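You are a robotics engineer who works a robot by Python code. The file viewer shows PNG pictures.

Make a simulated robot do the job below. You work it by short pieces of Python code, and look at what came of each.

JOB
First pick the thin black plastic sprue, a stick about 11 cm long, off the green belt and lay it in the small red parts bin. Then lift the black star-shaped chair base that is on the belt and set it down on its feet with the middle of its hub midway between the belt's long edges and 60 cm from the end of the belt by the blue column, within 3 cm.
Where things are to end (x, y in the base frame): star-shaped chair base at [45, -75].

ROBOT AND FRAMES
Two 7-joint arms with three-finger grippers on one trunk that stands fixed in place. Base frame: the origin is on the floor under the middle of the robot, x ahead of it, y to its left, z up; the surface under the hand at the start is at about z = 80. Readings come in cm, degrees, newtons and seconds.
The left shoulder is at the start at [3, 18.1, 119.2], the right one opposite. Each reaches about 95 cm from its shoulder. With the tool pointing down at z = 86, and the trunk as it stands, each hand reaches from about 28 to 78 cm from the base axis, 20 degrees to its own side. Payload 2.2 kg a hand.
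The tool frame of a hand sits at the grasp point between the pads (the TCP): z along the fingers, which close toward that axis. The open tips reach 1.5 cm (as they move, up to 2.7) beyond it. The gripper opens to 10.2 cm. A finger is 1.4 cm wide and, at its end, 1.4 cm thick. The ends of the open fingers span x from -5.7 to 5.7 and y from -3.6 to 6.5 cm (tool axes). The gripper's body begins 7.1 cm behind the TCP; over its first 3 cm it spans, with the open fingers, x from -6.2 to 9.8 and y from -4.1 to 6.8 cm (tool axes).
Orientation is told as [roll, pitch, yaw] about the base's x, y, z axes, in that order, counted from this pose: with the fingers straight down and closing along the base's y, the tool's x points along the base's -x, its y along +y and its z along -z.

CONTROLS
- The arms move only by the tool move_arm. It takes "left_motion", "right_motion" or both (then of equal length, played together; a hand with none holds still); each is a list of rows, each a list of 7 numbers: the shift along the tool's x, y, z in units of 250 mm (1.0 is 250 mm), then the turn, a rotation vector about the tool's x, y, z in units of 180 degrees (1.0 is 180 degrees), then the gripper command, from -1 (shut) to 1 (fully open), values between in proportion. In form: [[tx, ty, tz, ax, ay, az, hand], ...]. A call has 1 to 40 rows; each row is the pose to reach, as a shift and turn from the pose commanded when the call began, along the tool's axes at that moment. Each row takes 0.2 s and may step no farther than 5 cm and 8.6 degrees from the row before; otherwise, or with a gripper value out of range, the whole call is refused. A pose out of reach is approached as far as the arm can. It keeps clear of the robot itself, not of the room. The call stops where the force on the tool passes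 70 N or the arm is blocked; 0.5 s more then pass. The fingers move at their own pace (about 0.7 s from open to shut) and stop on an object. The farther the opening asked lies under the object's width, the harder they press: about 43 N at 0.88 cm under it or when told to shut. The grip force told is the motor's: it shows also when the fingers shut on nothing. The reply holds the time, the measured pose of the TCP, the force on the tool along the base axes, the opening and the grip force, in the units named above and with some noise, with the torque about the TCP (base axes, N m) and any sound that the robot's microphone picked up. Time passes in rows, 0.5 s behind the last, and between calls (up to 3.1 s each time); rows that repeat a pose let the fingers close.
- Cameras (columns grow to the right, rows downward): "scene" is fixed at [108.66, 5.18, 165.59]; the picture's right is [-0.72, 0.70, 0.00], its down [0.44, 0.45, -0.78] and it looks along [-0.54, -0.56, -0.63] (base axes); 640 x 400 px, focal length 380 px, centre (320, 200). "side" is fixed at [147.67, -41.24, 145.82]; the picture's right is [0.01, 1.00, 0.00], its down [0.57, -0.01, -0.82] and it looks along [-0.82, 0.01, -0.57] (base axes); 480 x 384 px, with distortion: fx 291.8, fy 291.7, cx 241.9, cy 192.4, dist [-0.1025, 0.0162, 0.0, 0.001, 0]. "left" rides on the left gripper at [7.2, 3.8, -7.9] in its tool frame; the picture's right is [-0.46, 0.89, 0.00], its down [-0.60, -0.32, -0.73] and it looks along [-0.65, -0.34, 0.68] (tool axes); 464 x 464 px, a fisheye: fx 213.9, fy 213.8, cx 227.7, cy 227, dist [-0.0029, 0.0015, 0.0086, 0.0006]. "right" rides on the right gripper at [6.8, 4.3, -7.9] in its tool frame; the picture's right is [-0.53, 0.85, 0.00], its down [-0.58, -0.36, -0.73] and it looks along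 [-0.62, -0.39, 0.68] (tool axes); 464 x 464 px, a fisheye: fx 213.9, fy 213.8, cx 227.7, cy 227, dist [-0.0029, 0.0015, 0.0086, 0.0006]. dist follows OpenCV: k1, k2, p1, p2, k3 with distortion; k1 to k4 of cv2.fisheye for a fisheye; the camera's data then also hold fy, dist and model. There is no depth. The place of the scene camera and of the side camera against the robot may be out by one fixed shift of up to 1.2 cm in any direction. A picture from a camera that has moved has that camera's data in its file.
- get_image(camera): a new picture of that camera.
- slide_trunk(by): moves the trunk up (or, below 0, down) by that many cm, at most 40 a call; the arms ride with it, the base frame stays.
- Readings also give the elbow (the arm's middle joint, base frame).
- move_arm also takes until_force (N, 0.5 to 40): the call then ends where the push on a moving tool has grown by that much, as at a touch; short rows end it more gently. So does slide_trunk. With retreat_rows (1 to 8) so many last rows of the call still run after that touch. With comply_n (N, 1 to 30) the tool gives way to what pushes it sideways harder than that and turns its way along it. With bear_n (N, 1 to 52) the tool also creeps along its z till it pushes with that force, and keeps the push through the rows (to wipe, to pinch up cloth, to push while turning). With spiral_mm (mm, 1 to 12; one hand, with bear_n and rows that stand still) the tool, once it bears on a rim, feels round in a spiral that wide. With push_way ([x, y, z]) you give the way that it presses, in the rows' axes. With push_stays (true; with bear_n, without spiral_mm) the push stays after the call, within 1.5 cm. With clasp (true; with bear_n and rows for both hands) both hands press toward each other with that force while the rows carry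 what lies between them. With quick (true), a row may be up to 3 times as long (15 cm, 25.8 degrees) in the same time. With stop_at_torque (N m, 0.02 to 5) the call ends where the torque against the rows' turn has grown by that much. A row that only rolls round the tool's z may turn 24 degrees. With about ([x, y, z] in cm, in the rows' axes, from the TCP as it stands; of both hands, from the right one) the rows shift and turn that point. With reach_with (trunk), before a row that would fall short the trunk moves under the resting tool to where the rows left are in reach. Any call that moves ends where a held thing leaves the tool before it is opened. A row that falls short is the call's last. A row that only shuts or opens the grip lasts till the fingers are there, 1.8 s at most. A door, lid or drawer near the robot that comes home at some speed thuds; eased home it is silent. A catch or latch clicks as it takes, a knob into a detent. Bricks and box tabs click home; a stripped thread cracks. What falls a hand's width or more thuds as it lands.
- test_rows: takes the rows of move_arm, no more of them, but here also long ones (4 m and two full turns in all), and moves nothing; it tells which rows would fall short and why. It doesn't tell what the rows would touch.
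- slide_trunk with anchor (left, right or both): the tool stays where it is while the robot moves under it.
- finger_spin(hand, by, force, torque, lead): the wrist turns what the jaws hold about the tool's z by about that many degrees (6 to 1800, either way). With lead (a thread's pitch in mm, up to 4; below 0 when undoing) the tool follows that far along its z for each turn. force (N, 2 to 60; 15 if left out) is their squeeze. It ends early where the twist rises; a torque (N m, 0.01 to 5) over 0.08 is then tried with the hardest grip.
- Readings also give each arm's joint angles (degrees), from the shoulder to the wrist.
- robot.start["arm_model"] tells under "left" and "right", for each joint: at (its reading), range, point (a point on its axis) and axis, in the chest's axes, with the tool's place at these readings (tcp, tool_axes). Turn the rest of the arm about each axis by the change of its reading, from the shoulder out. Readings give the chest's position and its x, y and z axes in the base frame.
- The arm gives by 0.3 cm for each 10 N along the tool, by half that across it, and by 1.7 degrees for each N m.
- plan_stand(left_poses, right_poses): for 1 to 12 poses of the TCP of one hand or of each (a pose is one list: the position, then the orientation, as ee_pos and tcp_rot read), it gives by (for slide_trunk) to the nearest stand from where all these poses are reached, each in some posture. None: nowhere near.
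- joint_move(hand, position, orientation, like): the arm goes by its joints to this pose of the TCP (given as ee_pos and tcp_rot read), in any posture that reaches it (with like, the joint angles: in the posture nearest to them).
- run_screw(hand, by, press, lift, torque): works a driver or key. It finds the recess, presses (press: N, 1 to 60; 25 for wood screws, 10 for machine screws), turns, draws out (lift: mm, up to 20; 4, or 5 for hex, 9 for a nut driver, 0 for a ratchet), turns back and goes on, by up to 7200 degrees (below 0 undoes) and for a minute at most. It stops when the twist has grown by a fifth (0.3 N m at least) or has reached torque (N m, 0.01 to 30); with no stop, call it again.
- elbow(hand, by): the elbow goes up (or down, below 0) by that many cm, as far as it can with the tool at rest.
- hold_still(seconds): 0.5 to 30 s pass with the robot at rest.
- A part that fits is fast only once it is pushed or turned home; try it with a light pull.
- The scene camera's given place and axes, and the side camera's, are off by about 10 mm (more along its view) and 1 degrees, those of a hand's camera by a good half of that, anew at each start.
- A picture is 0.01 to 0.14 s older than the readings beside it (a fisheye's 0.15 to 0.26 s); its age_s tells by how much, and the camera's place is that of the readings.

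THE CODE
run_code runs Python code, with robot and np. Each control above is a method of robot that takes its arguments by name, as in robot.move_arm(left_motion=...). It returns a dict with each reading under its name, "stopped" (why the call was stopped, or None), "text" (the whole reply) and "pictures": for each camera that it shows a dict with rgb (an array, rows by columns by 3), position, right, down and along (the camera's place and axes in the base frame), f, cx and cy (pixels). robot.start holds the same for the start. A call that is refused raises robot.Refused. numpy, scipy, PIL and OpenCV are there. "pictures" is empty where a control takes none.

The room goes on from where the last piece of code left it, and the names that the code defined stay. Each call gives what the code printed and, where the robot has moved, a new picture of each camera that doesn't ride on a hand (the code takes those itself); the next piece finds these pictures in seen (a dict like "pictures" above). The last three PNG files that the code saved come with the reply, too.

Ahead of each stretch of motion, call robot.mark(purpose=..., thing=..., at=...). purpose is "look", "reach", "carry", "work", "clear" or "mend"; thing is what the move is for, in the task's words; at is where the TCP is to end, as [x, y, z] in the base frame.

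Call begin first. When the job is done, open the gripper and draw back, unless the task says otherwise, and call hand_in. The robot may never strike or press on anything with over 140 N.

Request:
begin()

```text
The code runs in /workdir/runs/start0.
clock: 0.0
left_ee_pos: [49.47, -1.26, 115.98]
left_tcp_rot: [0.1, 0.1, 0.0]
left_wrist_force: [-0.1, -0.3, -0.4]
left_ft_torque: [-0.04, -0.02, 0.02]
left_width: 10.01
left_finger_force: 0.1
left_joint angles: [-28.2, 24.4, 13.9, 87.9, -19.5, 64.8, 38.3]
left_elbow: [22.7, 18.19, 150.48]
right_ee_pos: [16.73, -58.85, 121.23]
right_tcp_rot: [0.2, 0.1, 0.0]
right_wrist_force: [0.3, -0.6, 0.0]
right_ft_torque: [0.0, 0.01, 0.02]
right_width: 9.97
right_finger_force: 0.1
right_joint angles: [65.6, -15.7, 12.1, 99.1, -8.9, 66.3, -63.4]
right_elbow: [2.07, -28.45, 154.99]
trunk travel left (down, up): [-27.7, 26.3]
chest position: [0.23, -0.2, 119.11]
chest axes: [[1.0, 0.0, -0.002], [0.0, 1.0, 0.0015], [0.002, -0.0015, 1.0]]
at 0 s; pictures: scene, side
```

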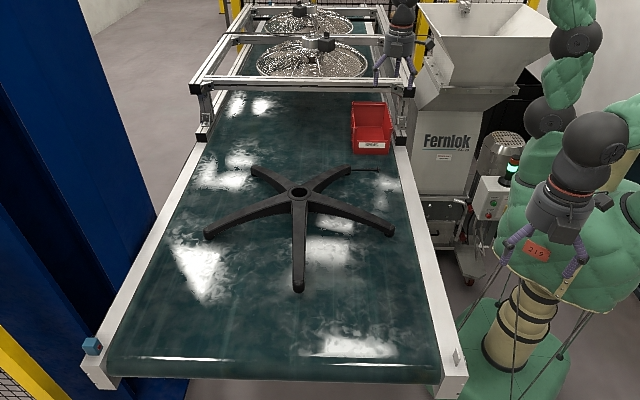

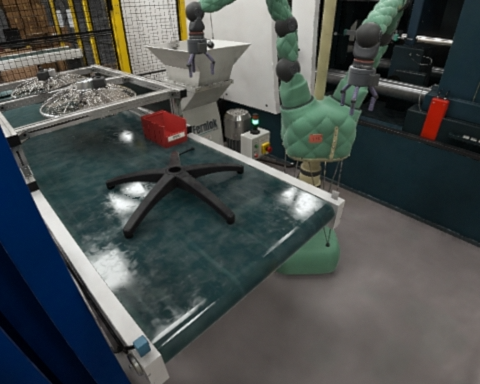

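```python
from PIL import Image
import cv2, json
print(robot.start.keys())
P={}
for c in ['scene','side','left','right']:
    r=robot.get_image(camera=c)
    p=r['pictures'][c]; P[c]=p
    print(c,{k:v for k,v in p.items() if k!='rgb'})
    Image.fromarray(p['rgb']).save(f'{c}0.png')
print(robot.start['arm_model'])
def up(img,box,s,name):
    x0,y0,x1,y1=box
    im=Image.fromarray(img).crop(box).resize(((x1-x0)*s,(y1-y0)*s),Image.BICUBIC); im.save(name)
up(P['scene']['rgb'],(0,0,640,400),2,'a.png')
up(P['right']['rgb'],(0,0,464,464),2,'b.png')
up(P['left']['rgb'],(0,0,464,464),2,'c.png')
```

```text
dict_keys(['stopped', 'text', 'clock', 'left_ee_pos', 'left_tcp_rot', 'left_wrist_force', 'left_ft_torque', 'left_width', 'left_finger_force', 'left_joint angles', 'left_elbow', 'right_ee_pos', 'right_tcp_rot', 'right_wrist_force', 'right_ft_torque', 'right_width', 'right_finger_force', 'right_joint angles', 'right_elbow', 'trunk travel left (down, up)', 'chest position', 'chest axes', 'pictures', 'arm_model'])
scene {'position': array([108.66,   5.18, 165.59]), 'right': array([-0.7175,  0.6966,  0.    ]), 'down': array([ 0.4367,  0.4497, -0.7791]), 'along': array([-0.5427, -0.559 , -0.6269]), 'f': 379.8, 'cx': 320.0, 'cy': 200.0, 'age_s': 0.103}
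side {'position': array([147.67, -41.24, 145.82]), 'right': array([0.0127, 0.9999, 0.    ]), 'down': array([ 0.5685, -0.0072, -0.8227]), 'along': array([-0.8226,  0.0105, -0.5685]), 'f': 291.8, 'cx': 241.9, 'cy': 192.4, 'fy': 291.7, 'dist': array([-0.1025,  0.0162,  0.    ,  0.001 ,  0.    ]), 'model': 'radial', 'age_s': 0.119}
left {'position': array([ 42.37,   2.4 , 123.88]), 'right': array([ 4.660e-01,  8.847e-01, -1.000e-04]), 'down': array([ 0.6049, -0.3185,  0.7298]), 'along': array([ 0.6457, -0.3402, -0.6836]), 'f': 213.9, 'cx': 227.7, 'cy': 227.0, 'fy': 213.8, 'dist': array([-0.0029,  0.0015,  0.0086,  0.0006]), 'model': 'fisheye', 'age_s': 0.23}
right {'position': array([  9.87, -54.49, 129.04]), 'right': array([5.344e-01, 8.452e-01, 8.000e-04]), 'down': array([ 0.5768, -0.3654,  0.7306]), 'along': array([ 0.6179, -0.39  , -0.6827]), 'f': 213.9, 'cx': 227.7, 'cy': 227.0, 'fy': 213.8, 'dist': array([-0.0029,  0.0015,  0.0086,  0.0006]), 'model': 'fisheye', 'age_s': 0.191}
{'left': {'at': [-28.21, 24.44, 13.89, 87.91, -19.51, 64.81, 38.28], 'range': [[-129.0, 129.0], [-84.0, 118.0], [-26.0, 95.0], [2.0, 147.0], [-164.0, 164.0], [-115.0, 115.0], [-172.0, 172.0]], 'point': [[2.8, 12.54, -15.61], [2.76, 18.3, 0.11], [9.56, 20.73, 17.39], [22.39, 18.5, 31.36], [32.23, 12.35, 29.94], [48.95, -0.84, 20.02], [48.98, -0.86, 13.02]], 'axis': [[-0.0019, 0.3443, 0.9389], [0.4733, 0.8273, -0.3025], [0.4733, 0.8273, -0.3025], [0.4733, 0.8273, -0.3025], [-0.7116, 0.5615, 0.4223], [0.6195, 0.785, 0.0002], [-0.003, 0.0021, 1.0]], 'slides': [False, False, False, False, False, False, False], 'tcp': [49.02, -0.89, -2.83], 'tool_axes': [[-1.0, 0.0, -0.003], [0.0, 1.0, -0.0021], [0.003, -0.0021, -1.0]]}, 'right': {'at': [65.62, -15.69, 12.14, 99.06, -8.85, 66.3, -63.37], 'range': [[-129.0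, 129.0], [-84.0, 118.0], [-26.0, 95.0], [2.0, 147.0], [-164.0, 164.0], [-115.0, 115.0], [-172.0, 172.0]], 'point': [[2.8, -12.23, -15.58], [2.76, -17.95, 0.17], [0.64, -19.77, 18.68], [1.69, -28.48, 35.64], [6.39, -39.15, 34.67], [16.06, -58.4, 25.29], [16.08, -58.42, 18.29]], 'axis': [[0.0019, 0.3415, -0.9399], [0.9106, 0.3879, 0.1427], [0.9106, 0.3879, 0.1427], [0.9106, 0.3879, 0.1427], [0.4116, -0.8194, -0.399], [0.8939, 0.4483, 0.0017], [0.0029, -0.0021, -1.0]], 'slides': [False, False, False, False, False, False, False], 'tcp': [16.13, -58.45, 2.44], 'tool_axes': [[-1.0, -0.0001, -0.0029], [-0.0001, 1.0, -0.0021], [0.0029, -0.0021, -1.0]]}}
at 0 s; pictures: a.png, b.png, c.png
```

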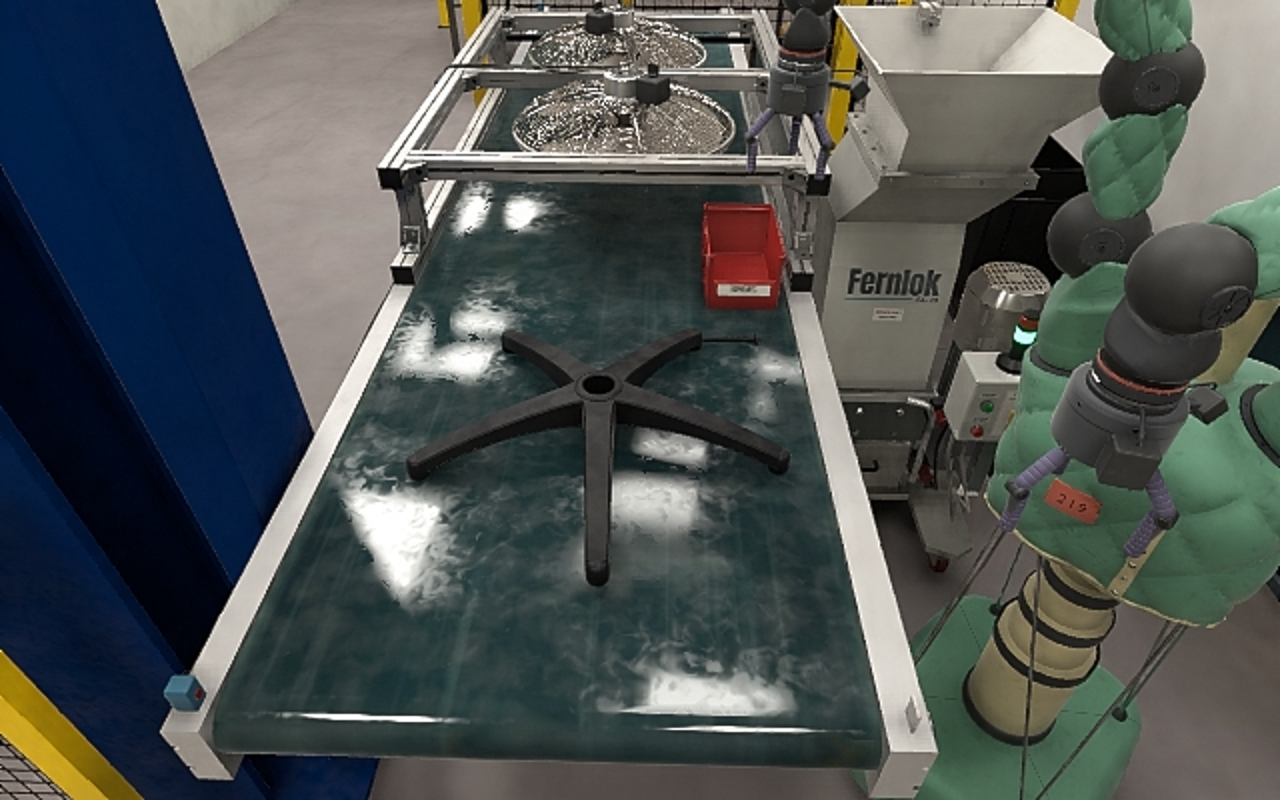

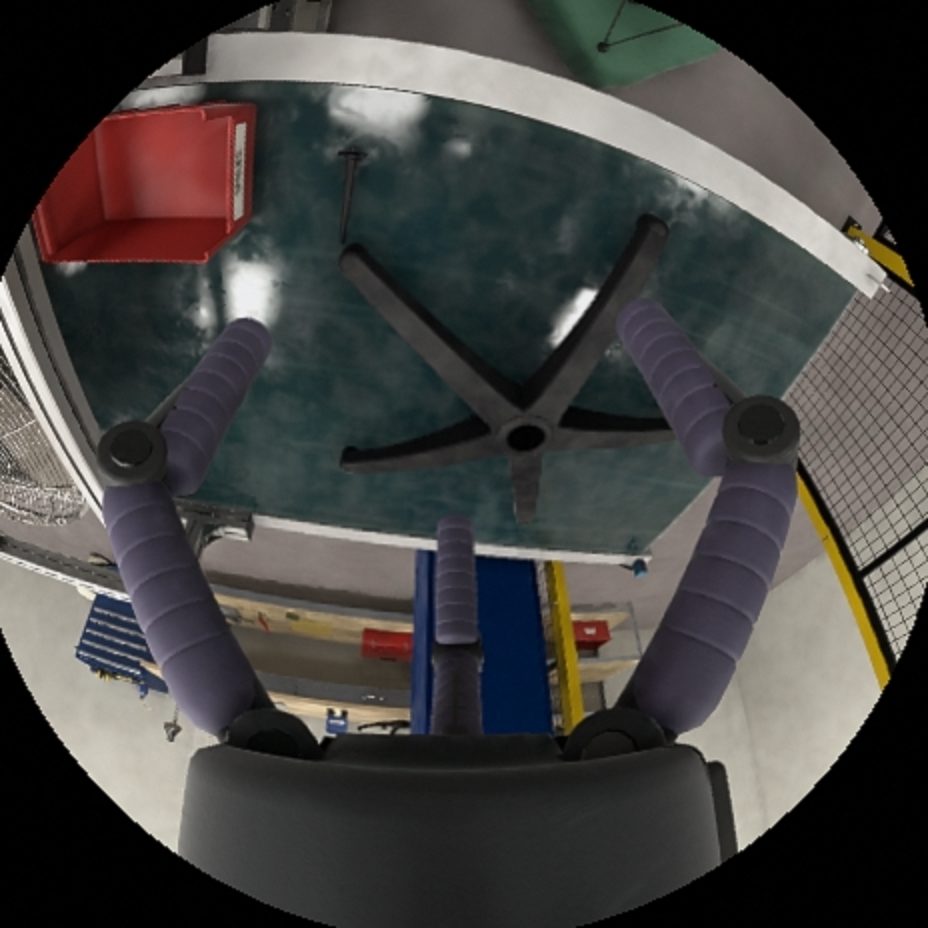

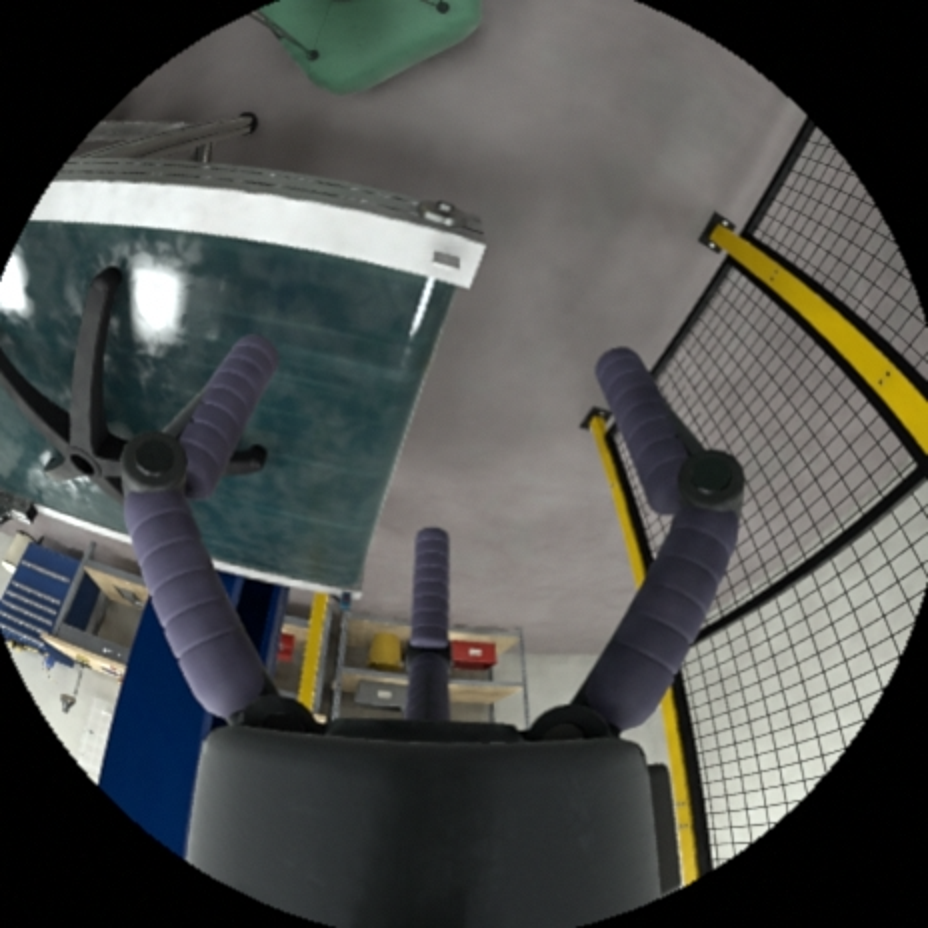

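```python
def axes(p): return np.array([p['right'],p['down'],p['along']],float)
def ray(p,u,v):
    K=np.array([[p['f'],0,p['cx']],[0,p.get('fy',p['f']),p['cy']],[0,0,1.]])
    pt=np.array([[[u,v]]],float)
    m=p.get('model')
    if m=='fisheye':
        x=(u-p['cx'])/p['f'];y=(v-p['cy'])/p['fy'];rd=np.hypot(x,y);th=rd
        k=p['dist']
        for _ in range(30):
            f=th*(1+k[0]*th**2+k[1]*th**4+k[2]*th**6+k[3]*th**8)-rd
            df=1+3*k[0]*th**2+5*k[1]*th**4+7*k[2]*th**6+9*k[3]*th**8
            th-=f/df
        d=np.array([np.sin(th)*x/max(rd,1e-9),np.sin(th)*y/max(rd,1e-9),np.cos(th)])
    elif m=='radial':
        q=cv2.undistortPoints(pt,K,np.array(p['dist'],float))[0,0]; d=np.array([q[0],q[1],1])
    else: d=np.array([(u-p['cx'])/p['f'],(v-p['cy'])/p['f'],1])
    d=axes(p).T@d
    return np.array(p['position'],float),d/np.linalg.norm(d)
def proj(p,X):
    q=axes(p)@(np.array(X,float)-p['position']); m=p.get('model')
    if m=='fisheye':
        r=np.hypot(q[0],q[1]);th=np.arctan2(r,q[2]);k=p['dist']
        rd=th*(1+k[0]*th**2+k[1]*th**4+k[2]*th**6+k[3]*th**8)
        return np.array([p['cx']+p['f']*rd*q[0]/r,p['cy']+p['fy']*rd*q[1]/r])
    x,y=q[:2]/q[2]
    if m=='radial':
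        k1,k2,p1,p2,k3=p['dist'];r2=x*x+y*y;s=1+k1*r2+k2*r2**2+k3*r2**3
        x,y=x*s+2*p1*x*y+p2*(r2+2*x*x),y*s+p1*(r2+2*y*y)+2*p2*x*y
    return np.array([p['cx']+p['f']*x,p['cy']+p.get('fy',p['f'])*y])
def onz(p,u,v,z):
    o,d=ray(p,u,v);return o+d*(z-o[2])/d[2]
def tri(*obs):
    A=np.zeros((3,3));b=np.zeros(3);R=[]
    for p,u,v in obs:
        o,d=ray(p,u,v);M=np.eye(3)-np.outer(d,d);A+=M;b+=M@o;R.append((o,M))
    X=np.linalg.solve(A,b)
    return X,[round(float(np.linalg.norm(M@(X-o))),2) for o,M in R]
np.set_printoptions(precision=2,suppress=True)
from PIL import ImageDraw
def zoom(img,box,s,name,gamma=1.0,step=10,marks=()):
    x0,y0,x1,y1=box
    a=(255*(img/255.)**gamma).clip(0,255).astype(np.uint8)
    im=Image.fromarray(a).crop(box).resize(((x1-x0)*s,(y1-y0)*s),Image.BICUBIC)
    d=ImageDraw.Draw(im)
    for x in range((x0+step-1)//step*step,x1,step):
        X=(x-x0+.5)*s; d.line([(X,0),(X,6)],fill='yellow'); d.text((X+2,6),str(x),fill='yellow')
    for y in range((y0+step-1)//step*step,y1,step):
        Y=(y-y0+.5)*s; d.line([(0,Y),(6,Y)],fill='yellow'); d.text((8,Y-5),str(y),fill='yellow')
    for m in marks:
        X=(m[0]-x0+.5)*s;Y=(m[1]-y0+.5)*s; d.ellipse([X-2,Y-2,X+2,Y+2],outline='cyan')
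    im.save(name)
# average several frames to cut grain
def avg(c,n=6):
    ps=[robot.get_image(camera=c)['pictures'][c] for _ in range(n)]
    p=dict(ps[-1]); p['rgb']=np.mean([q['rgb'] for q in ps],0).round().astype(np.uint8)
    for k in ['position','right','down','along']: p[k]=np.mean([q[k] for q in ps],0)
    return p
zoom(P['scene']['rgb'],(190,90,420,310),5,'a.png',0.6)
zoom(P['right']['rgb'],(10,30,350,280),4,'b.png',0.6,20)
zoom(P['side']['rgb'],(90,100,260,250),7,'c.png',0.6)
```

```text
at 0 s; pictures: a.png, b.png, c.png
```

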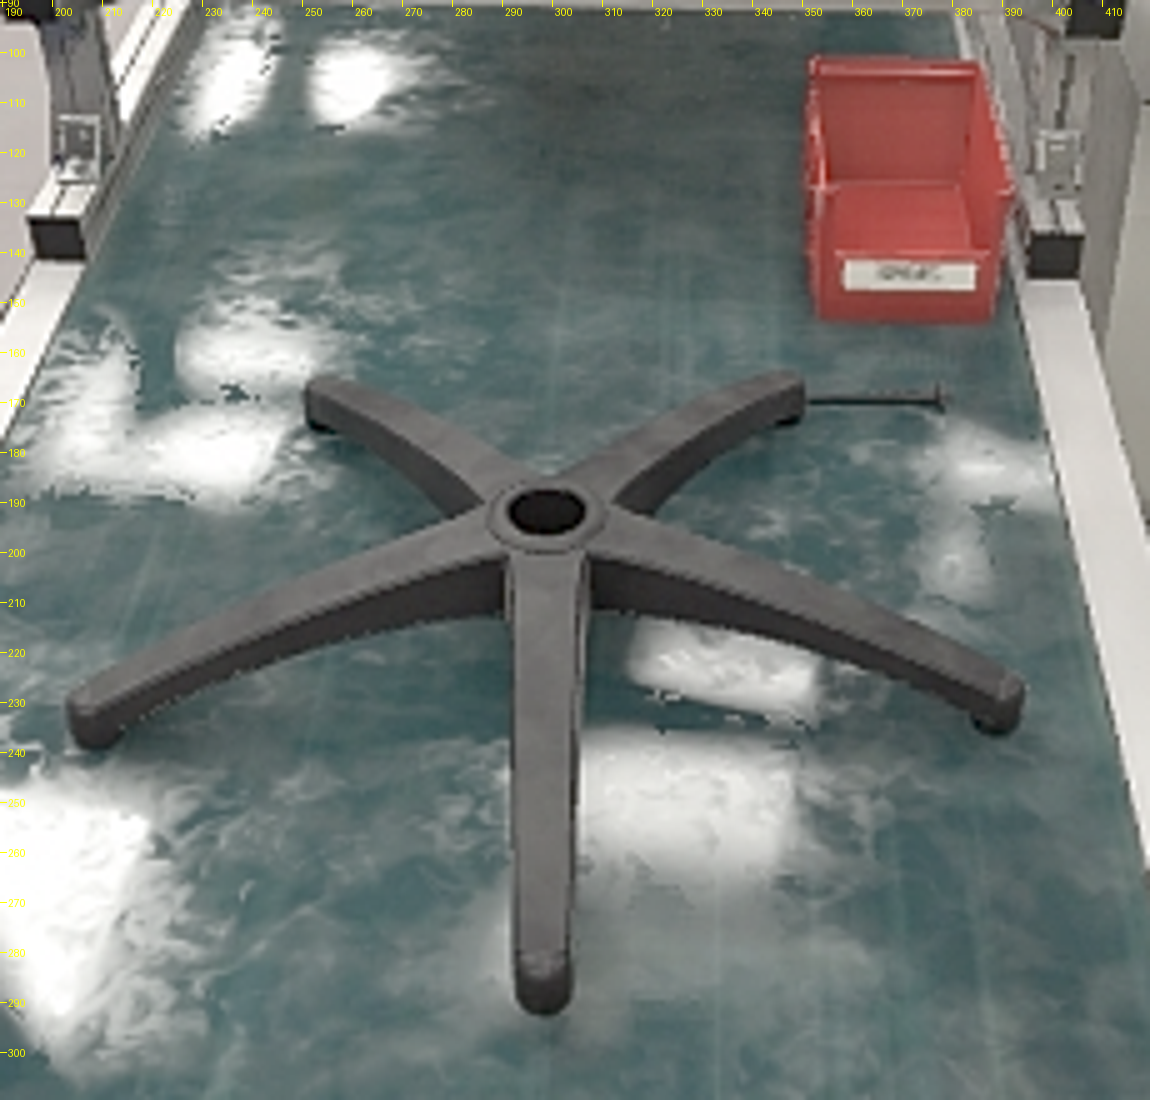

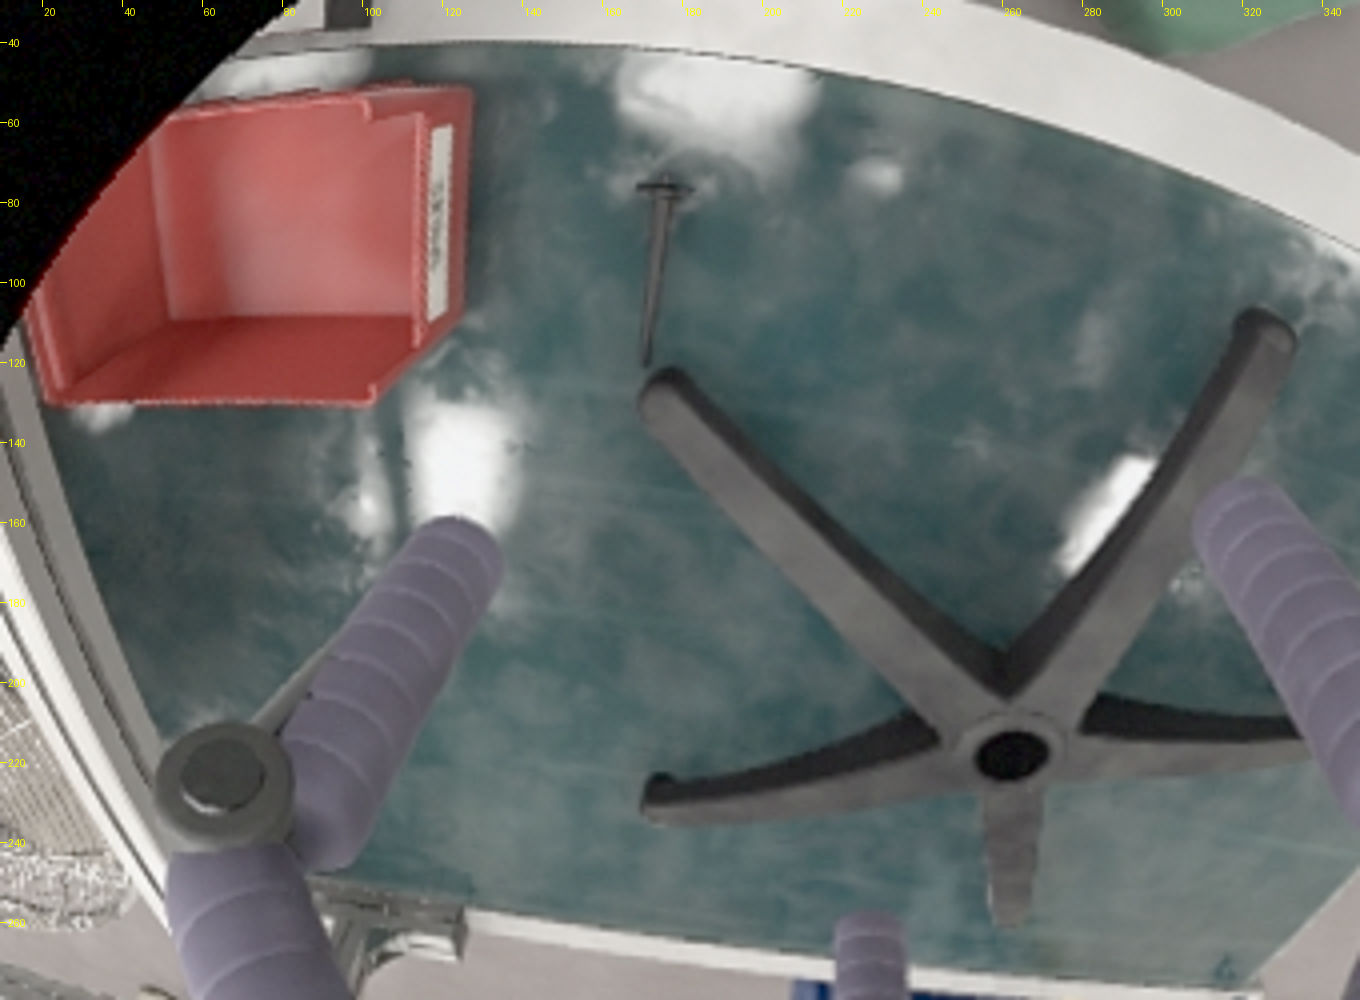

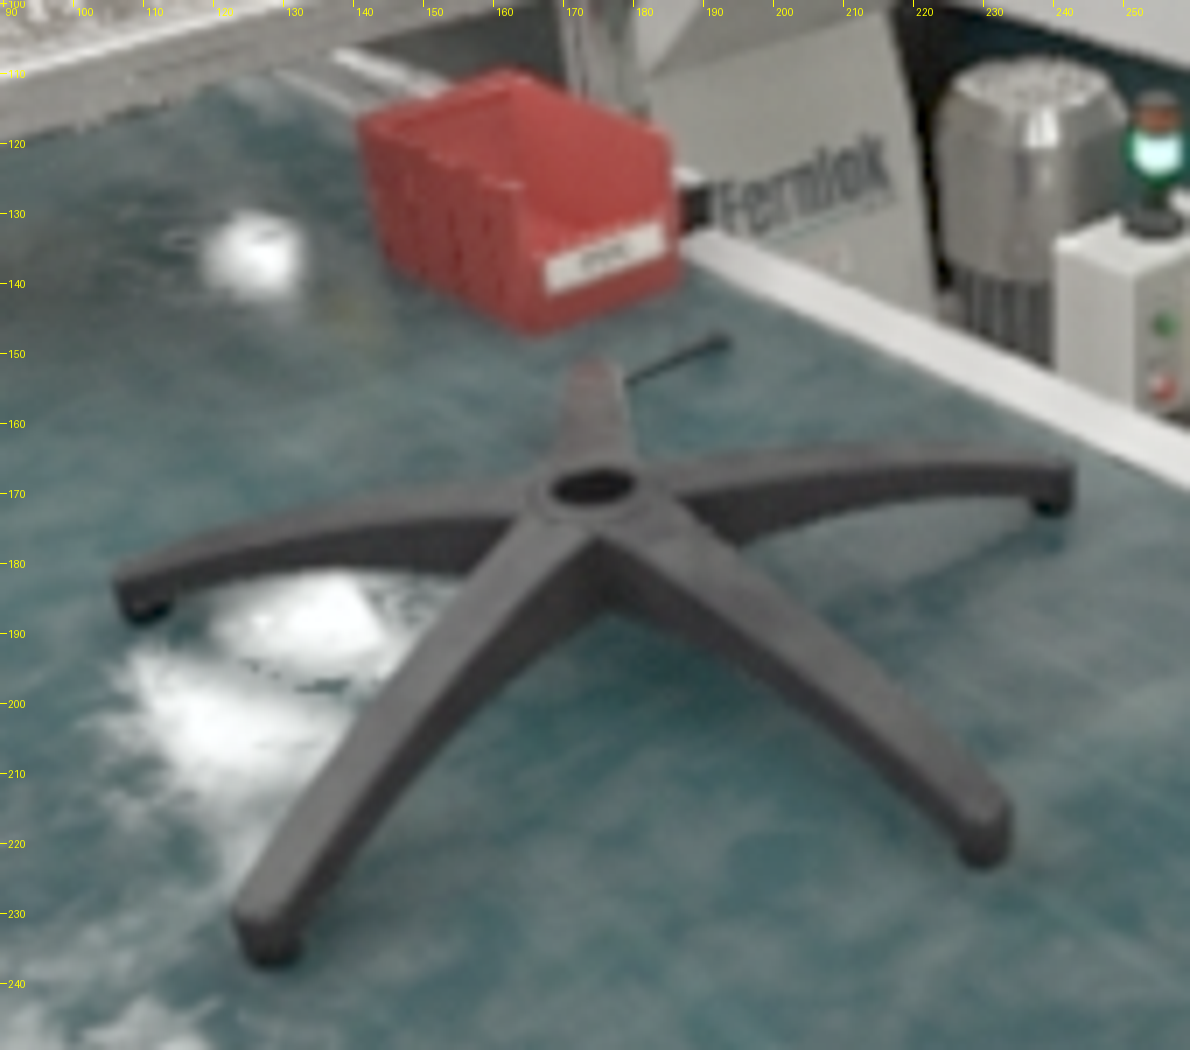

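```python
S,D,L,R=P['scene'],P['side'],P['left'],P['right']
print('hub',tri((S,298.8,191.8),(D,174.3,169),(R,262.3,218.3),(L,41,231.5)))
print('hub',tri((S,298.8,191.8),(R,262.3,218.3)),tri((S,298.8,191.8),(D,174.3,169)),tri((R,262.3,218.3),(L,41,231.5)))
print('sprue head',tri((S,377.3,169.2),(D,192,148.3),(R,175.7,76.3)))
for z in (79,80,81): print(z,onz(R,175.7,76.3,z),onz(R,171,121,z),onz(S,377.3,169.2,z),onz(D,192,148.3,z))
print('bin FL',tri((S,353,153.5),(D,166,147.5),(R,125,108)))
print('bin FR',tri((S,388,153.5),(D,186.5,140),(R,127,52)))
print('bin top BL',tri((S,352,101.5),(D,141,117),(R,21,130)))
print('bin top FL',tri((S,352,127),(D,163,125.5),(R,102,130)))
zoom(P['scene']['rgb'],(70,320,480,400),3,'a.png',0.6,20)
zoom(P['side']['rgb'],(100,180,360,384),4,'b.png',0.6,20)
zoom(P['left']['rgb'],(0,80,260,320),4,'c.png',0.6,20)
```

```text
hub (array([ 47.51, -67.54,  90.23]), [1.91, 2.07, 0.38, 0.61])
hub (array([ 46.49, -67.74,  91.38]), [0.75, 0.75]) (array([ 46.92, -67.8 ,  89.71]), [1.98, 1.98]) (array([ 47.56, -67.63,  90.31]), [0.49, 0.49])
sprue head (array([  7.98, -66.56,  80.16]), [2.34, 2.26, 0.18])
79 [  8.12 -66.83  79.  ] [ 16.23 -74.62  79.  ] [  3.23 -70.14  79.  ] [ 10.35 -65.42  79.  ]
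80 [  8.16 -66.58  80.  ] [ 16.1  -74.22  80.  ] [  4.45 -69.27  80.  ] [ 12.41 -65.05  80.  ]
81 [  8.19 -66.33  81.  ] [ 15.97 -73.81  81.  ] [  5.67 -68.4   81.  ] [ 14.46 -64.69  81.  ]
bin FL (array([  5.9 , -80.97,  79.91]), [2.41, 2.39, 0.14])
bin FR (array([ -4.25, -71.28,  79.67]), [2.59, 2.46, 0.44])
bin top BL (array([-10.09, -97.19,  92.22]), [2.66, 3.22, 0.77])
bin top FL (array([  6.86, -80.9 ,  92.65]), [2.33, 2.49, 0.17])
at 0 s; pictures: a.png, b.png, c.png
```

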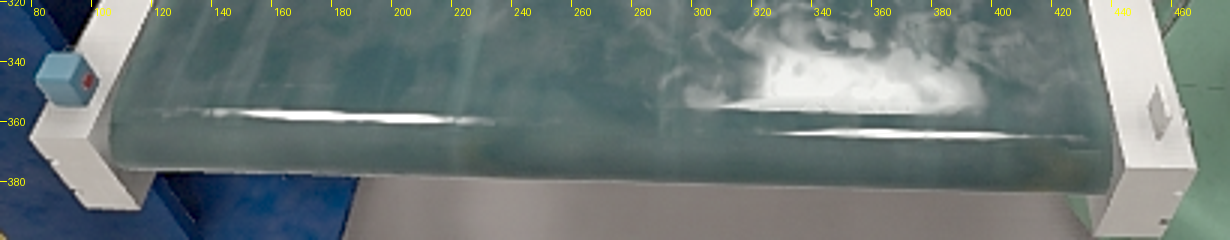

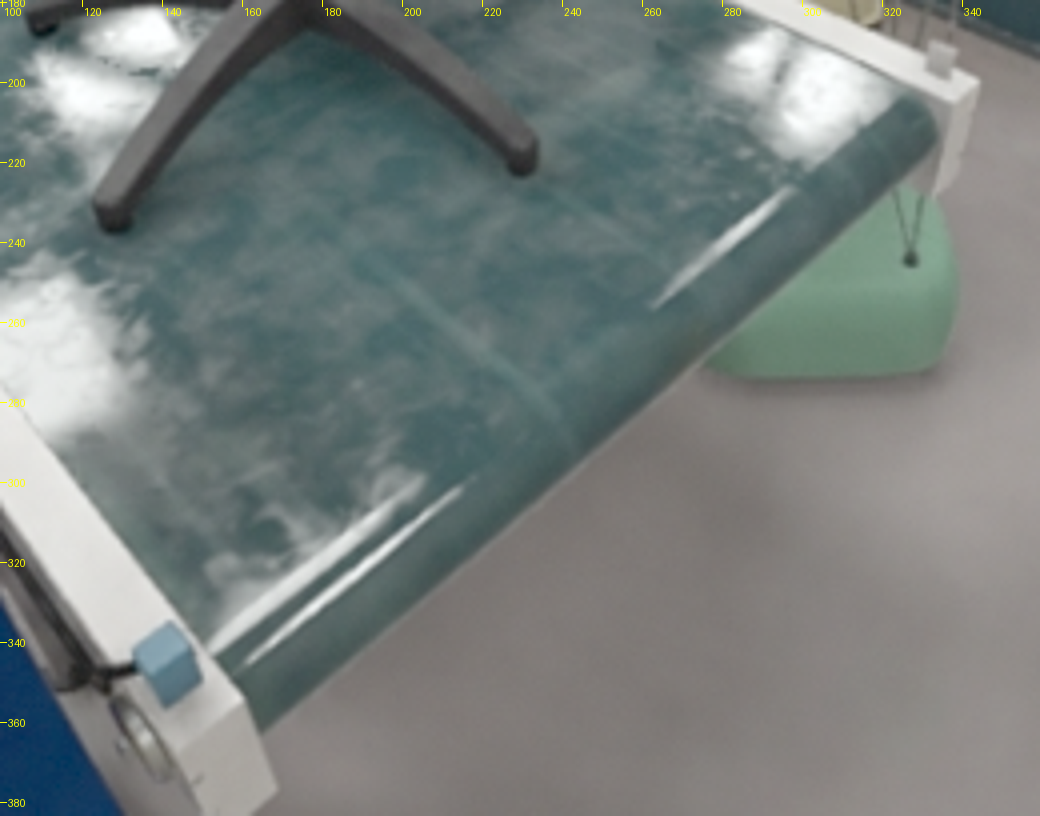

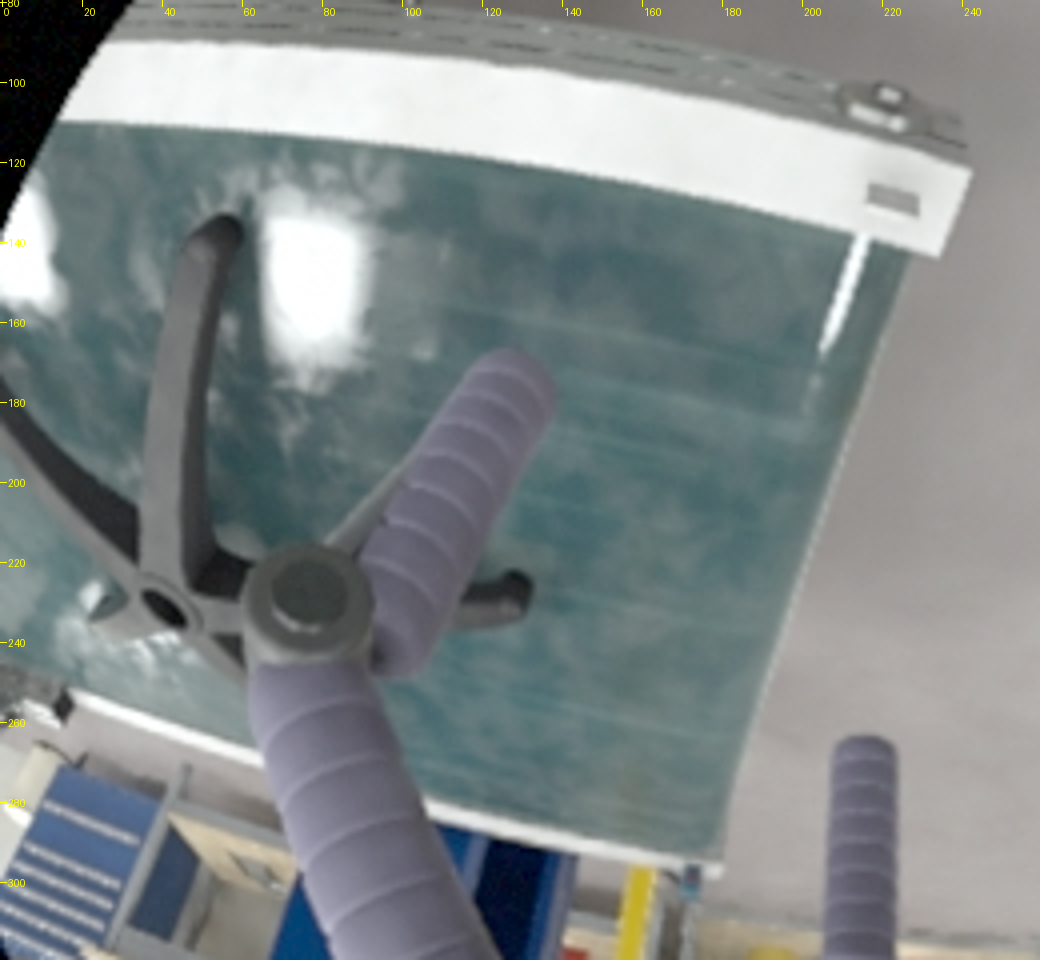

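```python
def sheet(items,name,half=12,s=12,cols=4,gamma=0.6):
    W=2*half*s; rows=(len(items)+cols-1)//cols
    out=Image.new('RGB',(cols*(W+4),rows*(W+4)))
    for i,(lab,p,u,v) in enumerate(items):
        x0=int(round(u))-half;y0=int(round(v))-half
        zoom(p['rgb'],(x0,y0,x0+2*half,y0+2*half),s,'/tmp/_t.jpg',gamma,5,[(u,v)])
        im=Image.open('/tmp/_t.jpg'); ImageDraw.Draw(im).text((40,W-14),lab,fill='cyan')
        out.paste(im,((i%cols)*(W+4),(i//cols)*(W+4)))
    out.save(name)
S,D,L,R=[avg(c) for c in ['scene','side','left','right']]
from scipy.spatial.transform import Rotation as Ro
R0=np.diag([-1.,1,-1])
def toolR(rpy): return Ro.from_euler('xyz',rpy,degrees=True).as_matrix()@R0
st=robot.start
tips={}
for h in ['left','right']:
    Rm=toolR(st[h+'_tcp_rot']); t=np.array(st[h+'_ee_pos'])
    tips[h]=[t+Rm@np.array([5.75*np.cos(a),5.75*np.sin(a),0.8]) for a in np.radians([90,210,330])]
mk=lambda p,h:[proj(p,x) for x in tips[h]]
zoom(S['rgb'],(360,40,430,100),8,'/tmp/1.jpg',0.7,10,mk(S,'right'))
zoom(S['rgb'],(490,215,600,290),8,'/tmp/2.jpg',0.7,10,mk(S,'left'))
zoom(D['rgb'],(175,35,235,90),8,'/tmp/3.jpg',0.7,10,mk(D,'right'))
zoom(D['rgb'],(325,65,395,125),8,'/tmp/4.jpg',0.7,10,mk(D,'left'))
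o=Image.new('RGB',(1450,1090))
for f,xy in zip('1234',[(0,0),(565,0),(0,605),(565,605)]): o.paste(Image.open(f'/tmp/{f}.jpg'),xy)
o.save('a.png')
sheet([('ni S',S,445,375.5),('ni D',D,338,204.5),('ni L',L,234,143.3),('ni R',R,436,148.5),
('no S',S,468,375.7),('no D',D,344,199),('no L',L,242,122),('no R',R,444,138),
('fi S',S,99,366),('fi D',D,160.5,354),('fi L',L,180,295.5),('fi R',R,325,278),
('fo S',S,79,365),('fo D',D,142.5,366),('blk S',S,400,140),('blk R',R,96,33)],'b.png')
zoom(R['rgb'],(40,130,410,380),3,'c.png',0.7,20,mk(R,'right'))
```

```text
at 0 s; pictures: a.png, b.png, c.png
```

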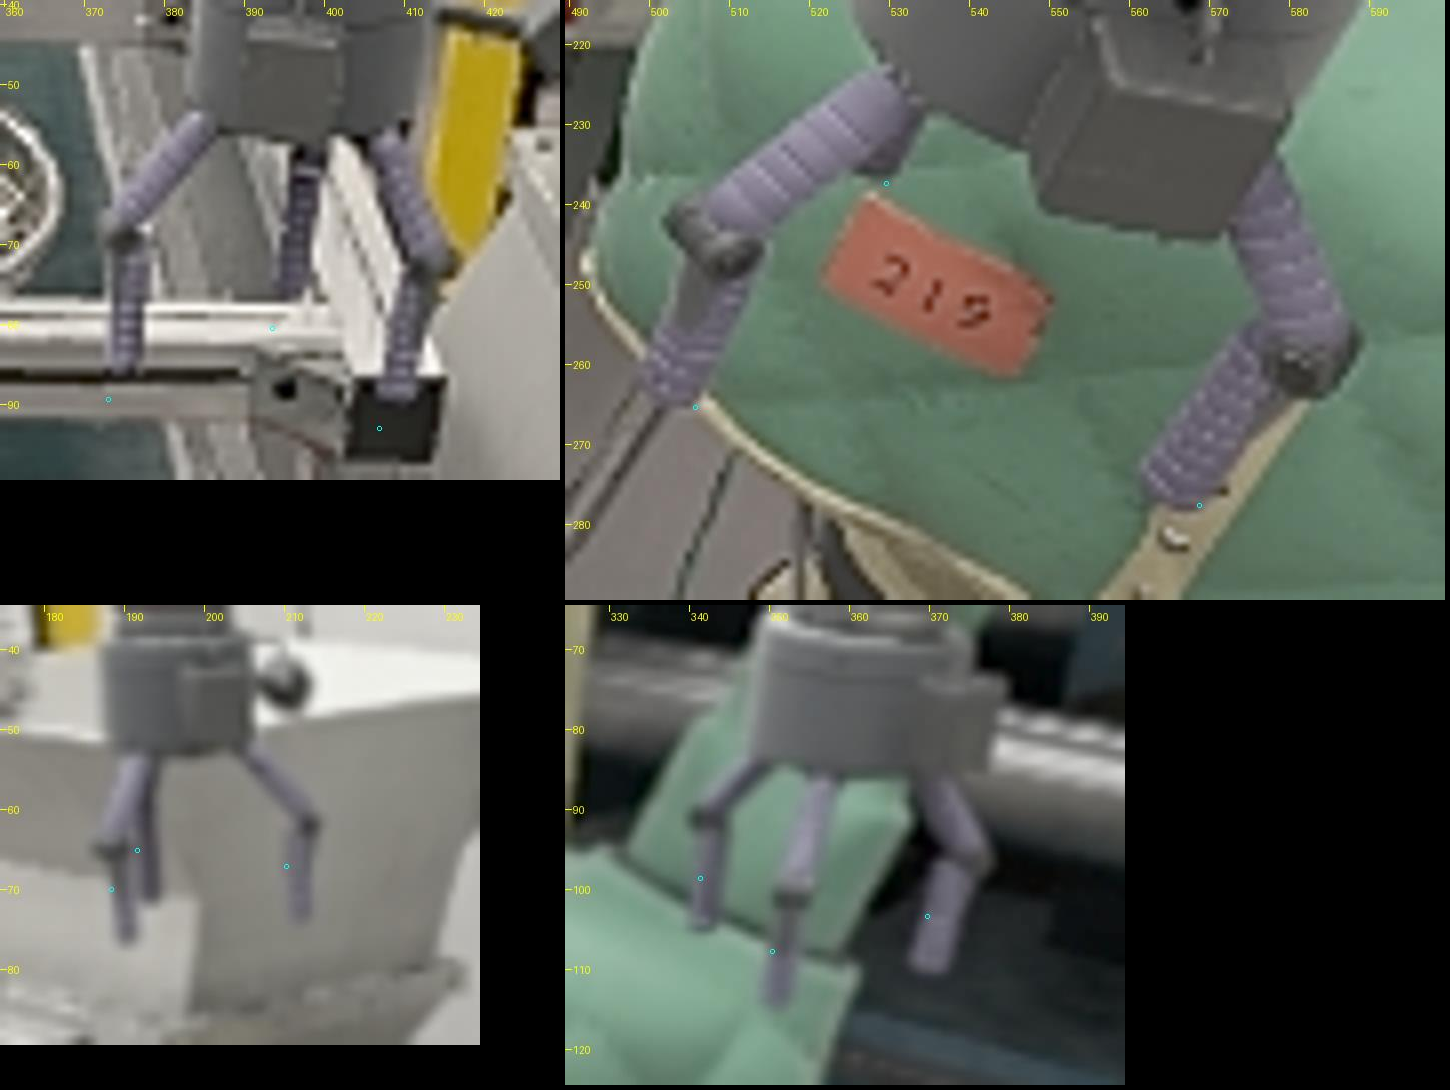

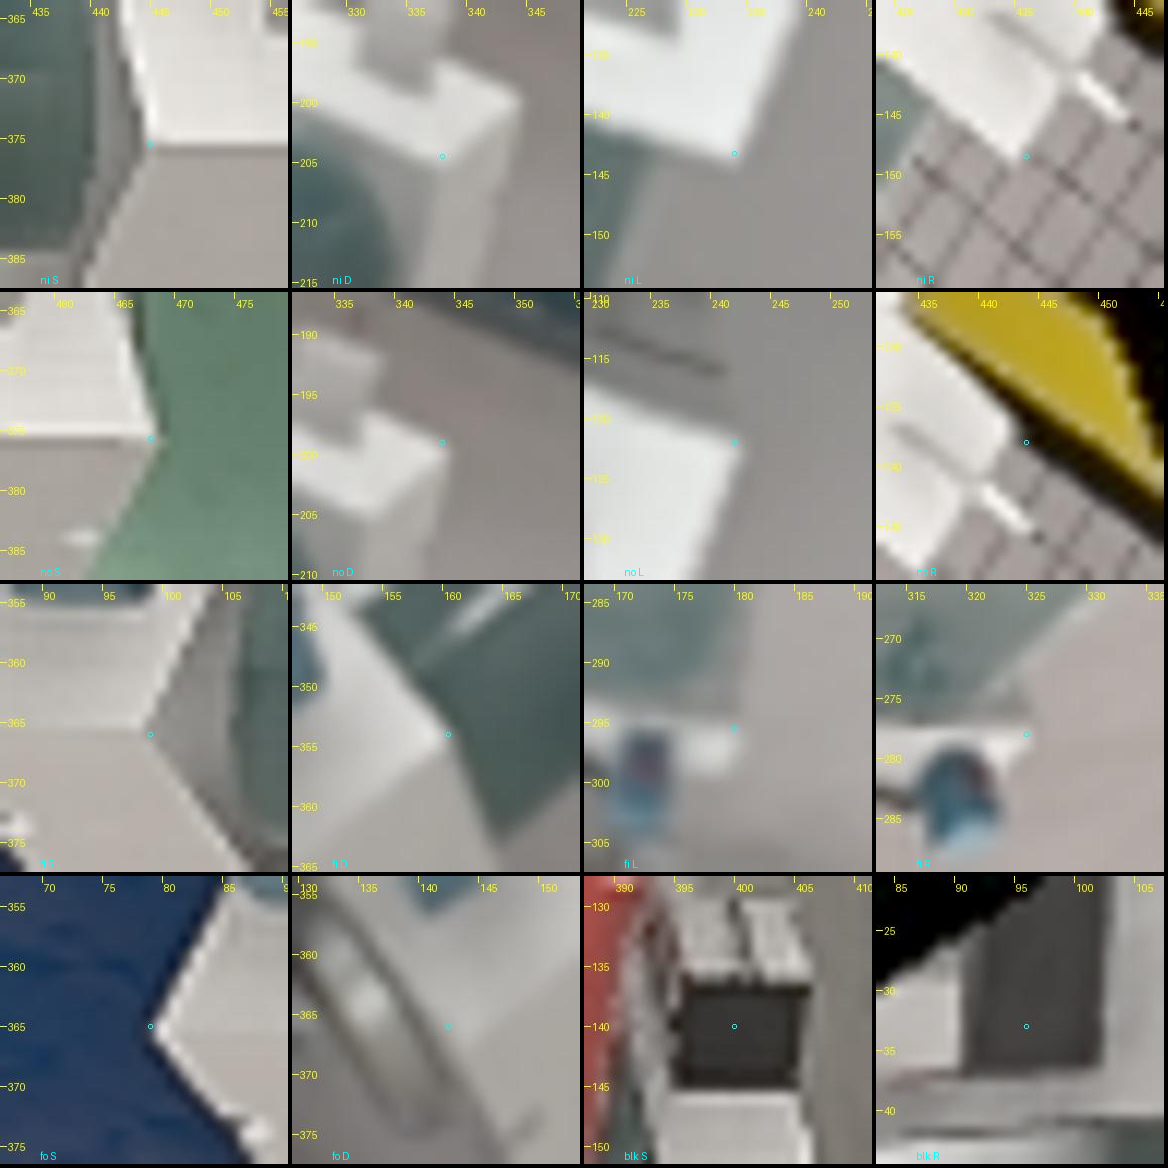

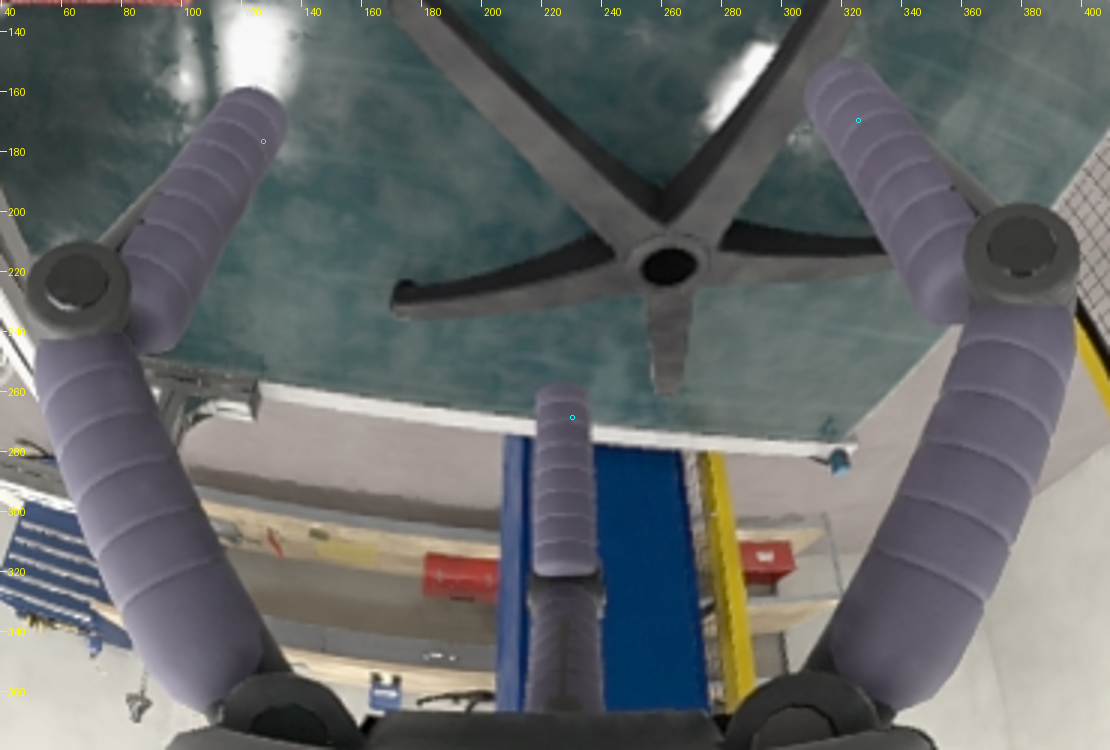

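```python
from scipy.optimize import least_squares
def tippos(h,rd,r=5.75,z=1.45):
    Rm=toolR(rd[h+'_tcp_rot']); t=np.array(rd[h+'_ee_pos'])
    return [t+Rm@np.array([r*np.cos(a),r*np.sin(a),z]) for a in np.radians([90,210,330])]
TR,TL=tippos('right',st),tippos('left',st)
views={'S':(S,'scene'),'D':(D,'side'),'L':(L,'left'),'R':(R,'right')}
known=[('S',TR[0],409,88,.7),('S',TR[1],374.8,85.2,.7),('S',TR[2],395.7,75.7,.7),
('S',TL[0],566,274.5,1.2),('S',TL[1],502.7,262,1.2),('S',TL[2],527.8,233.5,1.2),
('D',TR[0],212.2,73.8,.6),('D',TR[1],190.2,76.7,.6),('D',TR[2],193.3,71.4,.6),
('D',TL[0],369.7,109.8,.7),('D',TL[1],350.8,114.2,.7),('D',TL[2],341.8,104.8,.7),
('R',TR[0],320.5,158,2.5),('R',TR[2],124,167,2.5),('R',TR[1],227.3,262,2.5),
('L',TL[0],309,183,2.5),('L',TL[2],127.5,176,2.5),('L',TL[1],215.5,268,2.5)]
pts={'hub':{'S':(298.8,191.8),'D':(174.3,169),'R':(262.3,218.3),'L':(40.7,231.5)},
'head':{'S':(377.3,169.2),'D':(192,148.3),'R':(175.7,76.3)},
'binFL':{'S':(353,153.7),'D':(166,147.7),'R':(125.3,108)},
'binFR':{'S':(388,153.7),'D':(186.7,140),'R':(127.3,52)},
'binTBL':{'S':(351.7,101.3),'D':(140.7,117),'R':(21,130.3)},
'binTBR':{'S':(385,101.8),'D':(162.5,109.5)},
'binTFL':{'S':(352.3,127),'D':(163,125.5),'R':(102,129)},
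'binTFR':{'S':(391,127.5),'D':(184.5,119),'R':(101.5,56)},
'ni':{'S':(444.8,375.6),'D':(338,205.3),'L':(234.2,143.8),'R':(435.3,148.8)},
'no':{'S':(468.5,375.9),'D':(344.6,199.7),'L':(242.6,122.1),'R':(443.2,137.3)},
'fi':{'S':(98.3,365.7),'D':(160.7,354),'L':(180.6,295),'R':(325.5,277.8)},
'fo':{'S':(79,365.4),'D':(143.2,367.3)},
'blk':{'S':(394.8,145.3),'R':(102.3,36.4)},
'blk2':{'S':(395.5,136.5),'R':(90.5,37)},
}
camn=['scene','side','left','right']
def corr(p,c):
    A=axes(p); q=dict(p)
    q['position']=p['position']+A.T@c[:3]
    A2=(A.T@Ro.from_rotvec(np.radians(c[3:6])).as_matrix()).T
    q['right'],q['down'],q['along']=A2
    return q
def BA(extra=None):
    names=list(pts)
    X0=np.array([tri(*[(views[k][0],*uv) for k,uv in pts[n].items()])[0] for n in names])
    def res(x):
        C={c:x[6*i:6*i+6] for i,c in enumerate(camn)}; X=x[24:].reshape(-1,3); r=[]
        V={k:corr(p,C[c]) for k,(p,c) in views.items()}
        for c in camn:
            sp,sr=(1.2,1.0) if c in('scene','side') else (.5,.55)
            r+=list(C[c][:3]/sp)+list(C[c][3:]/sr)
        for k,Xk,u,v,s in known: r+=list((proj(V[k],Xk)-[u,v])/s)
        for n,Xn in zip(names,X):
            for k,uv in pts[n].items(): r+=list((proj(V[k],Xn)-uv)/(.6 if k in 'SD' else .8))
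        Xd=dict(zip(names,X))
        r+=[(Xd['ni'][2]-Xd[k][2])/.1 for k in['no','fi','fo','blk']]
        if extra: r+=extra(Xd,V)
        return np.array(r)
    s=least_squares(res,np.r_[np.zeros(24),X0.ravel()],loss='soft_l1')
    C={c:s.x[6*i:6*i+6] for i,c in enumerate(camn)}
    return C,dict(zip(names,s.x[24:].reshape(-1,3))),s
C,X,s=BA()
print(C); 
V={k:corr(p,C[c]) for k,(p,c) in views.items()}
for n in X: print(n,X[n],{k:(proj(V[k],X[n])-uv).round(1).tolist() for k,uv in pts[n].items()})
for k,Xk,u,v,_ in known: print(k,proj(V[k],Xk)-[u,v])
```

```text
{'scene': array([ 0.76,  0.2 , -0.03, -0.93, -0.49, -0.38]), 'side': array([-0.42, -0.45, -0.83,  0.53, -0.15,  0.2 ]), 'left': array([ 0.62, -0.73, -0.66, -0.04,  0.54, -0.26]), 'right': array([ 0.12,  0.01,  0.38, -0.51,  0.45,  0.36])}
hub [ 48.   -67.33  90.24] {'S': [0.1, 0.0], 'D': [0.0, 0.2], 'R': [-0.0, 0.1], 'L': [-0.2, 0.1]}
head [  9.15 -66.26  80.72] {'S': [0.1, 0.0], 'D': [0.2, 0.0], 'R': [-0.1, 0.2]}
binFL [  7.18 -80.55  80.26] {'S': [0.5, 0.0], 'D': [0.0, 0.3], 'R': [-0.1, 0.5]}
binFR [ -2.57 -70.82  80.45] {'S': [-0.8, 0.1], 'D': [0.1, -0.2], 'R': [0.0, -0.4]}
binTBL [ -8.66 -97.05  92.51] {'S': [0.1, 0.1], 'D': [-0.9, -0.6], 'R': [0.4, -0.2]}
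binTBR [-17.78 -86.05  93.12] {'S': [-0.0, -0.0], 'D': [0.0, 0.0]}
binTFL [  7.53 -80.5   92.78] {'S': [2.5, -0.1], 'D': [-0.5, 0.4], 'R': [0.1, 0.3]}
binTFR [ -2.21 -70.5   92.73] {'S': [-0.2, 0.1], 'D': [0.5, -0.1], 'R': [-0.2, 0.1]}
ni [60.06 -4.18 80.55] {'S': [0.0, -0.2], 'D': [-0.1, 0.1], 'L': [0.3, -0.3], 'R': [-0.1, 0.6]}
no [56.33 -0.46 80.55] {'S': [-0.1, 0.1], 'D': [-0.1, -0.1], 'L': [0.0, 0.1], 'R': [0.1, -0.3]}
fi [115.7  -60.13  80.54] {'S': [0.1, 0.2], 'D': [-0.2, -0.1], 'L': [0.1, 0.2], 'R': [0.4, 0.1]}
fo [118.88 -63.35  80.54] {'S': [-0.0, -0.2], 'D': [0.1, 0.1]}
blk [ -9.65 -72.62  80.56] {'S': [-0.3, 0.2], 'R': [-0.1, -0.3]}
blk2 [ -9.89 -72.97  84.7 ] {'S': [-0.1, -0.0], 'R': [0.0, -0.1]}
S [-0.42  0.25]
S [-0.15 -0.74]
S [-0.23 -0.26]
S [-0.07  0.08]
S [ 0.67 -0.05]
S [0.31 0.65]
D [-0.23 -0.14]
D [ 0.3  -0.03]
D [0.29 0.33]
D [ 0.15 -0.24]
D [-0.06 -0.15]
D [0.03 0.05]
R [-0.28  0.4 ]
R [ 0.33 -0.17]
R [ 0.12 -1.58]
L [-0.11 -0.69]
L [-0.42  0.51]
L [ 0.46 -0.65]
at 0 s; pictures: none, as the robot has not moved
```

```python
Sv,Dv,Lv,Rv=V['S'],V['D'],V['L'],V['R']
et=(X['fi']-X['ni']);et[2]=0;W=np.linalg.norm(et);et/=W
es=(X['blk']-X['ni']);es[2]=0;es/=np.linalg.norm(es);print(W,np.degrees(np.arctan2(et[1],et[0])),np.degrees(np.arctan2(es[1],es[0])))
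zoom(S['rgb'],(330,20,440,180),7,'a.png',0.7,10)
zoom(D['rgb'],(90,55,210,160),9,'b.png',0.7,10)
zoom(R['rgb'],(0,20,200,290),4,'c.png',0.6,10)
```

```text
78.90342788341513 -45.15493190407661 -135.5297168938959
at 0 s; pictures: a.png, b.png, c.png
```

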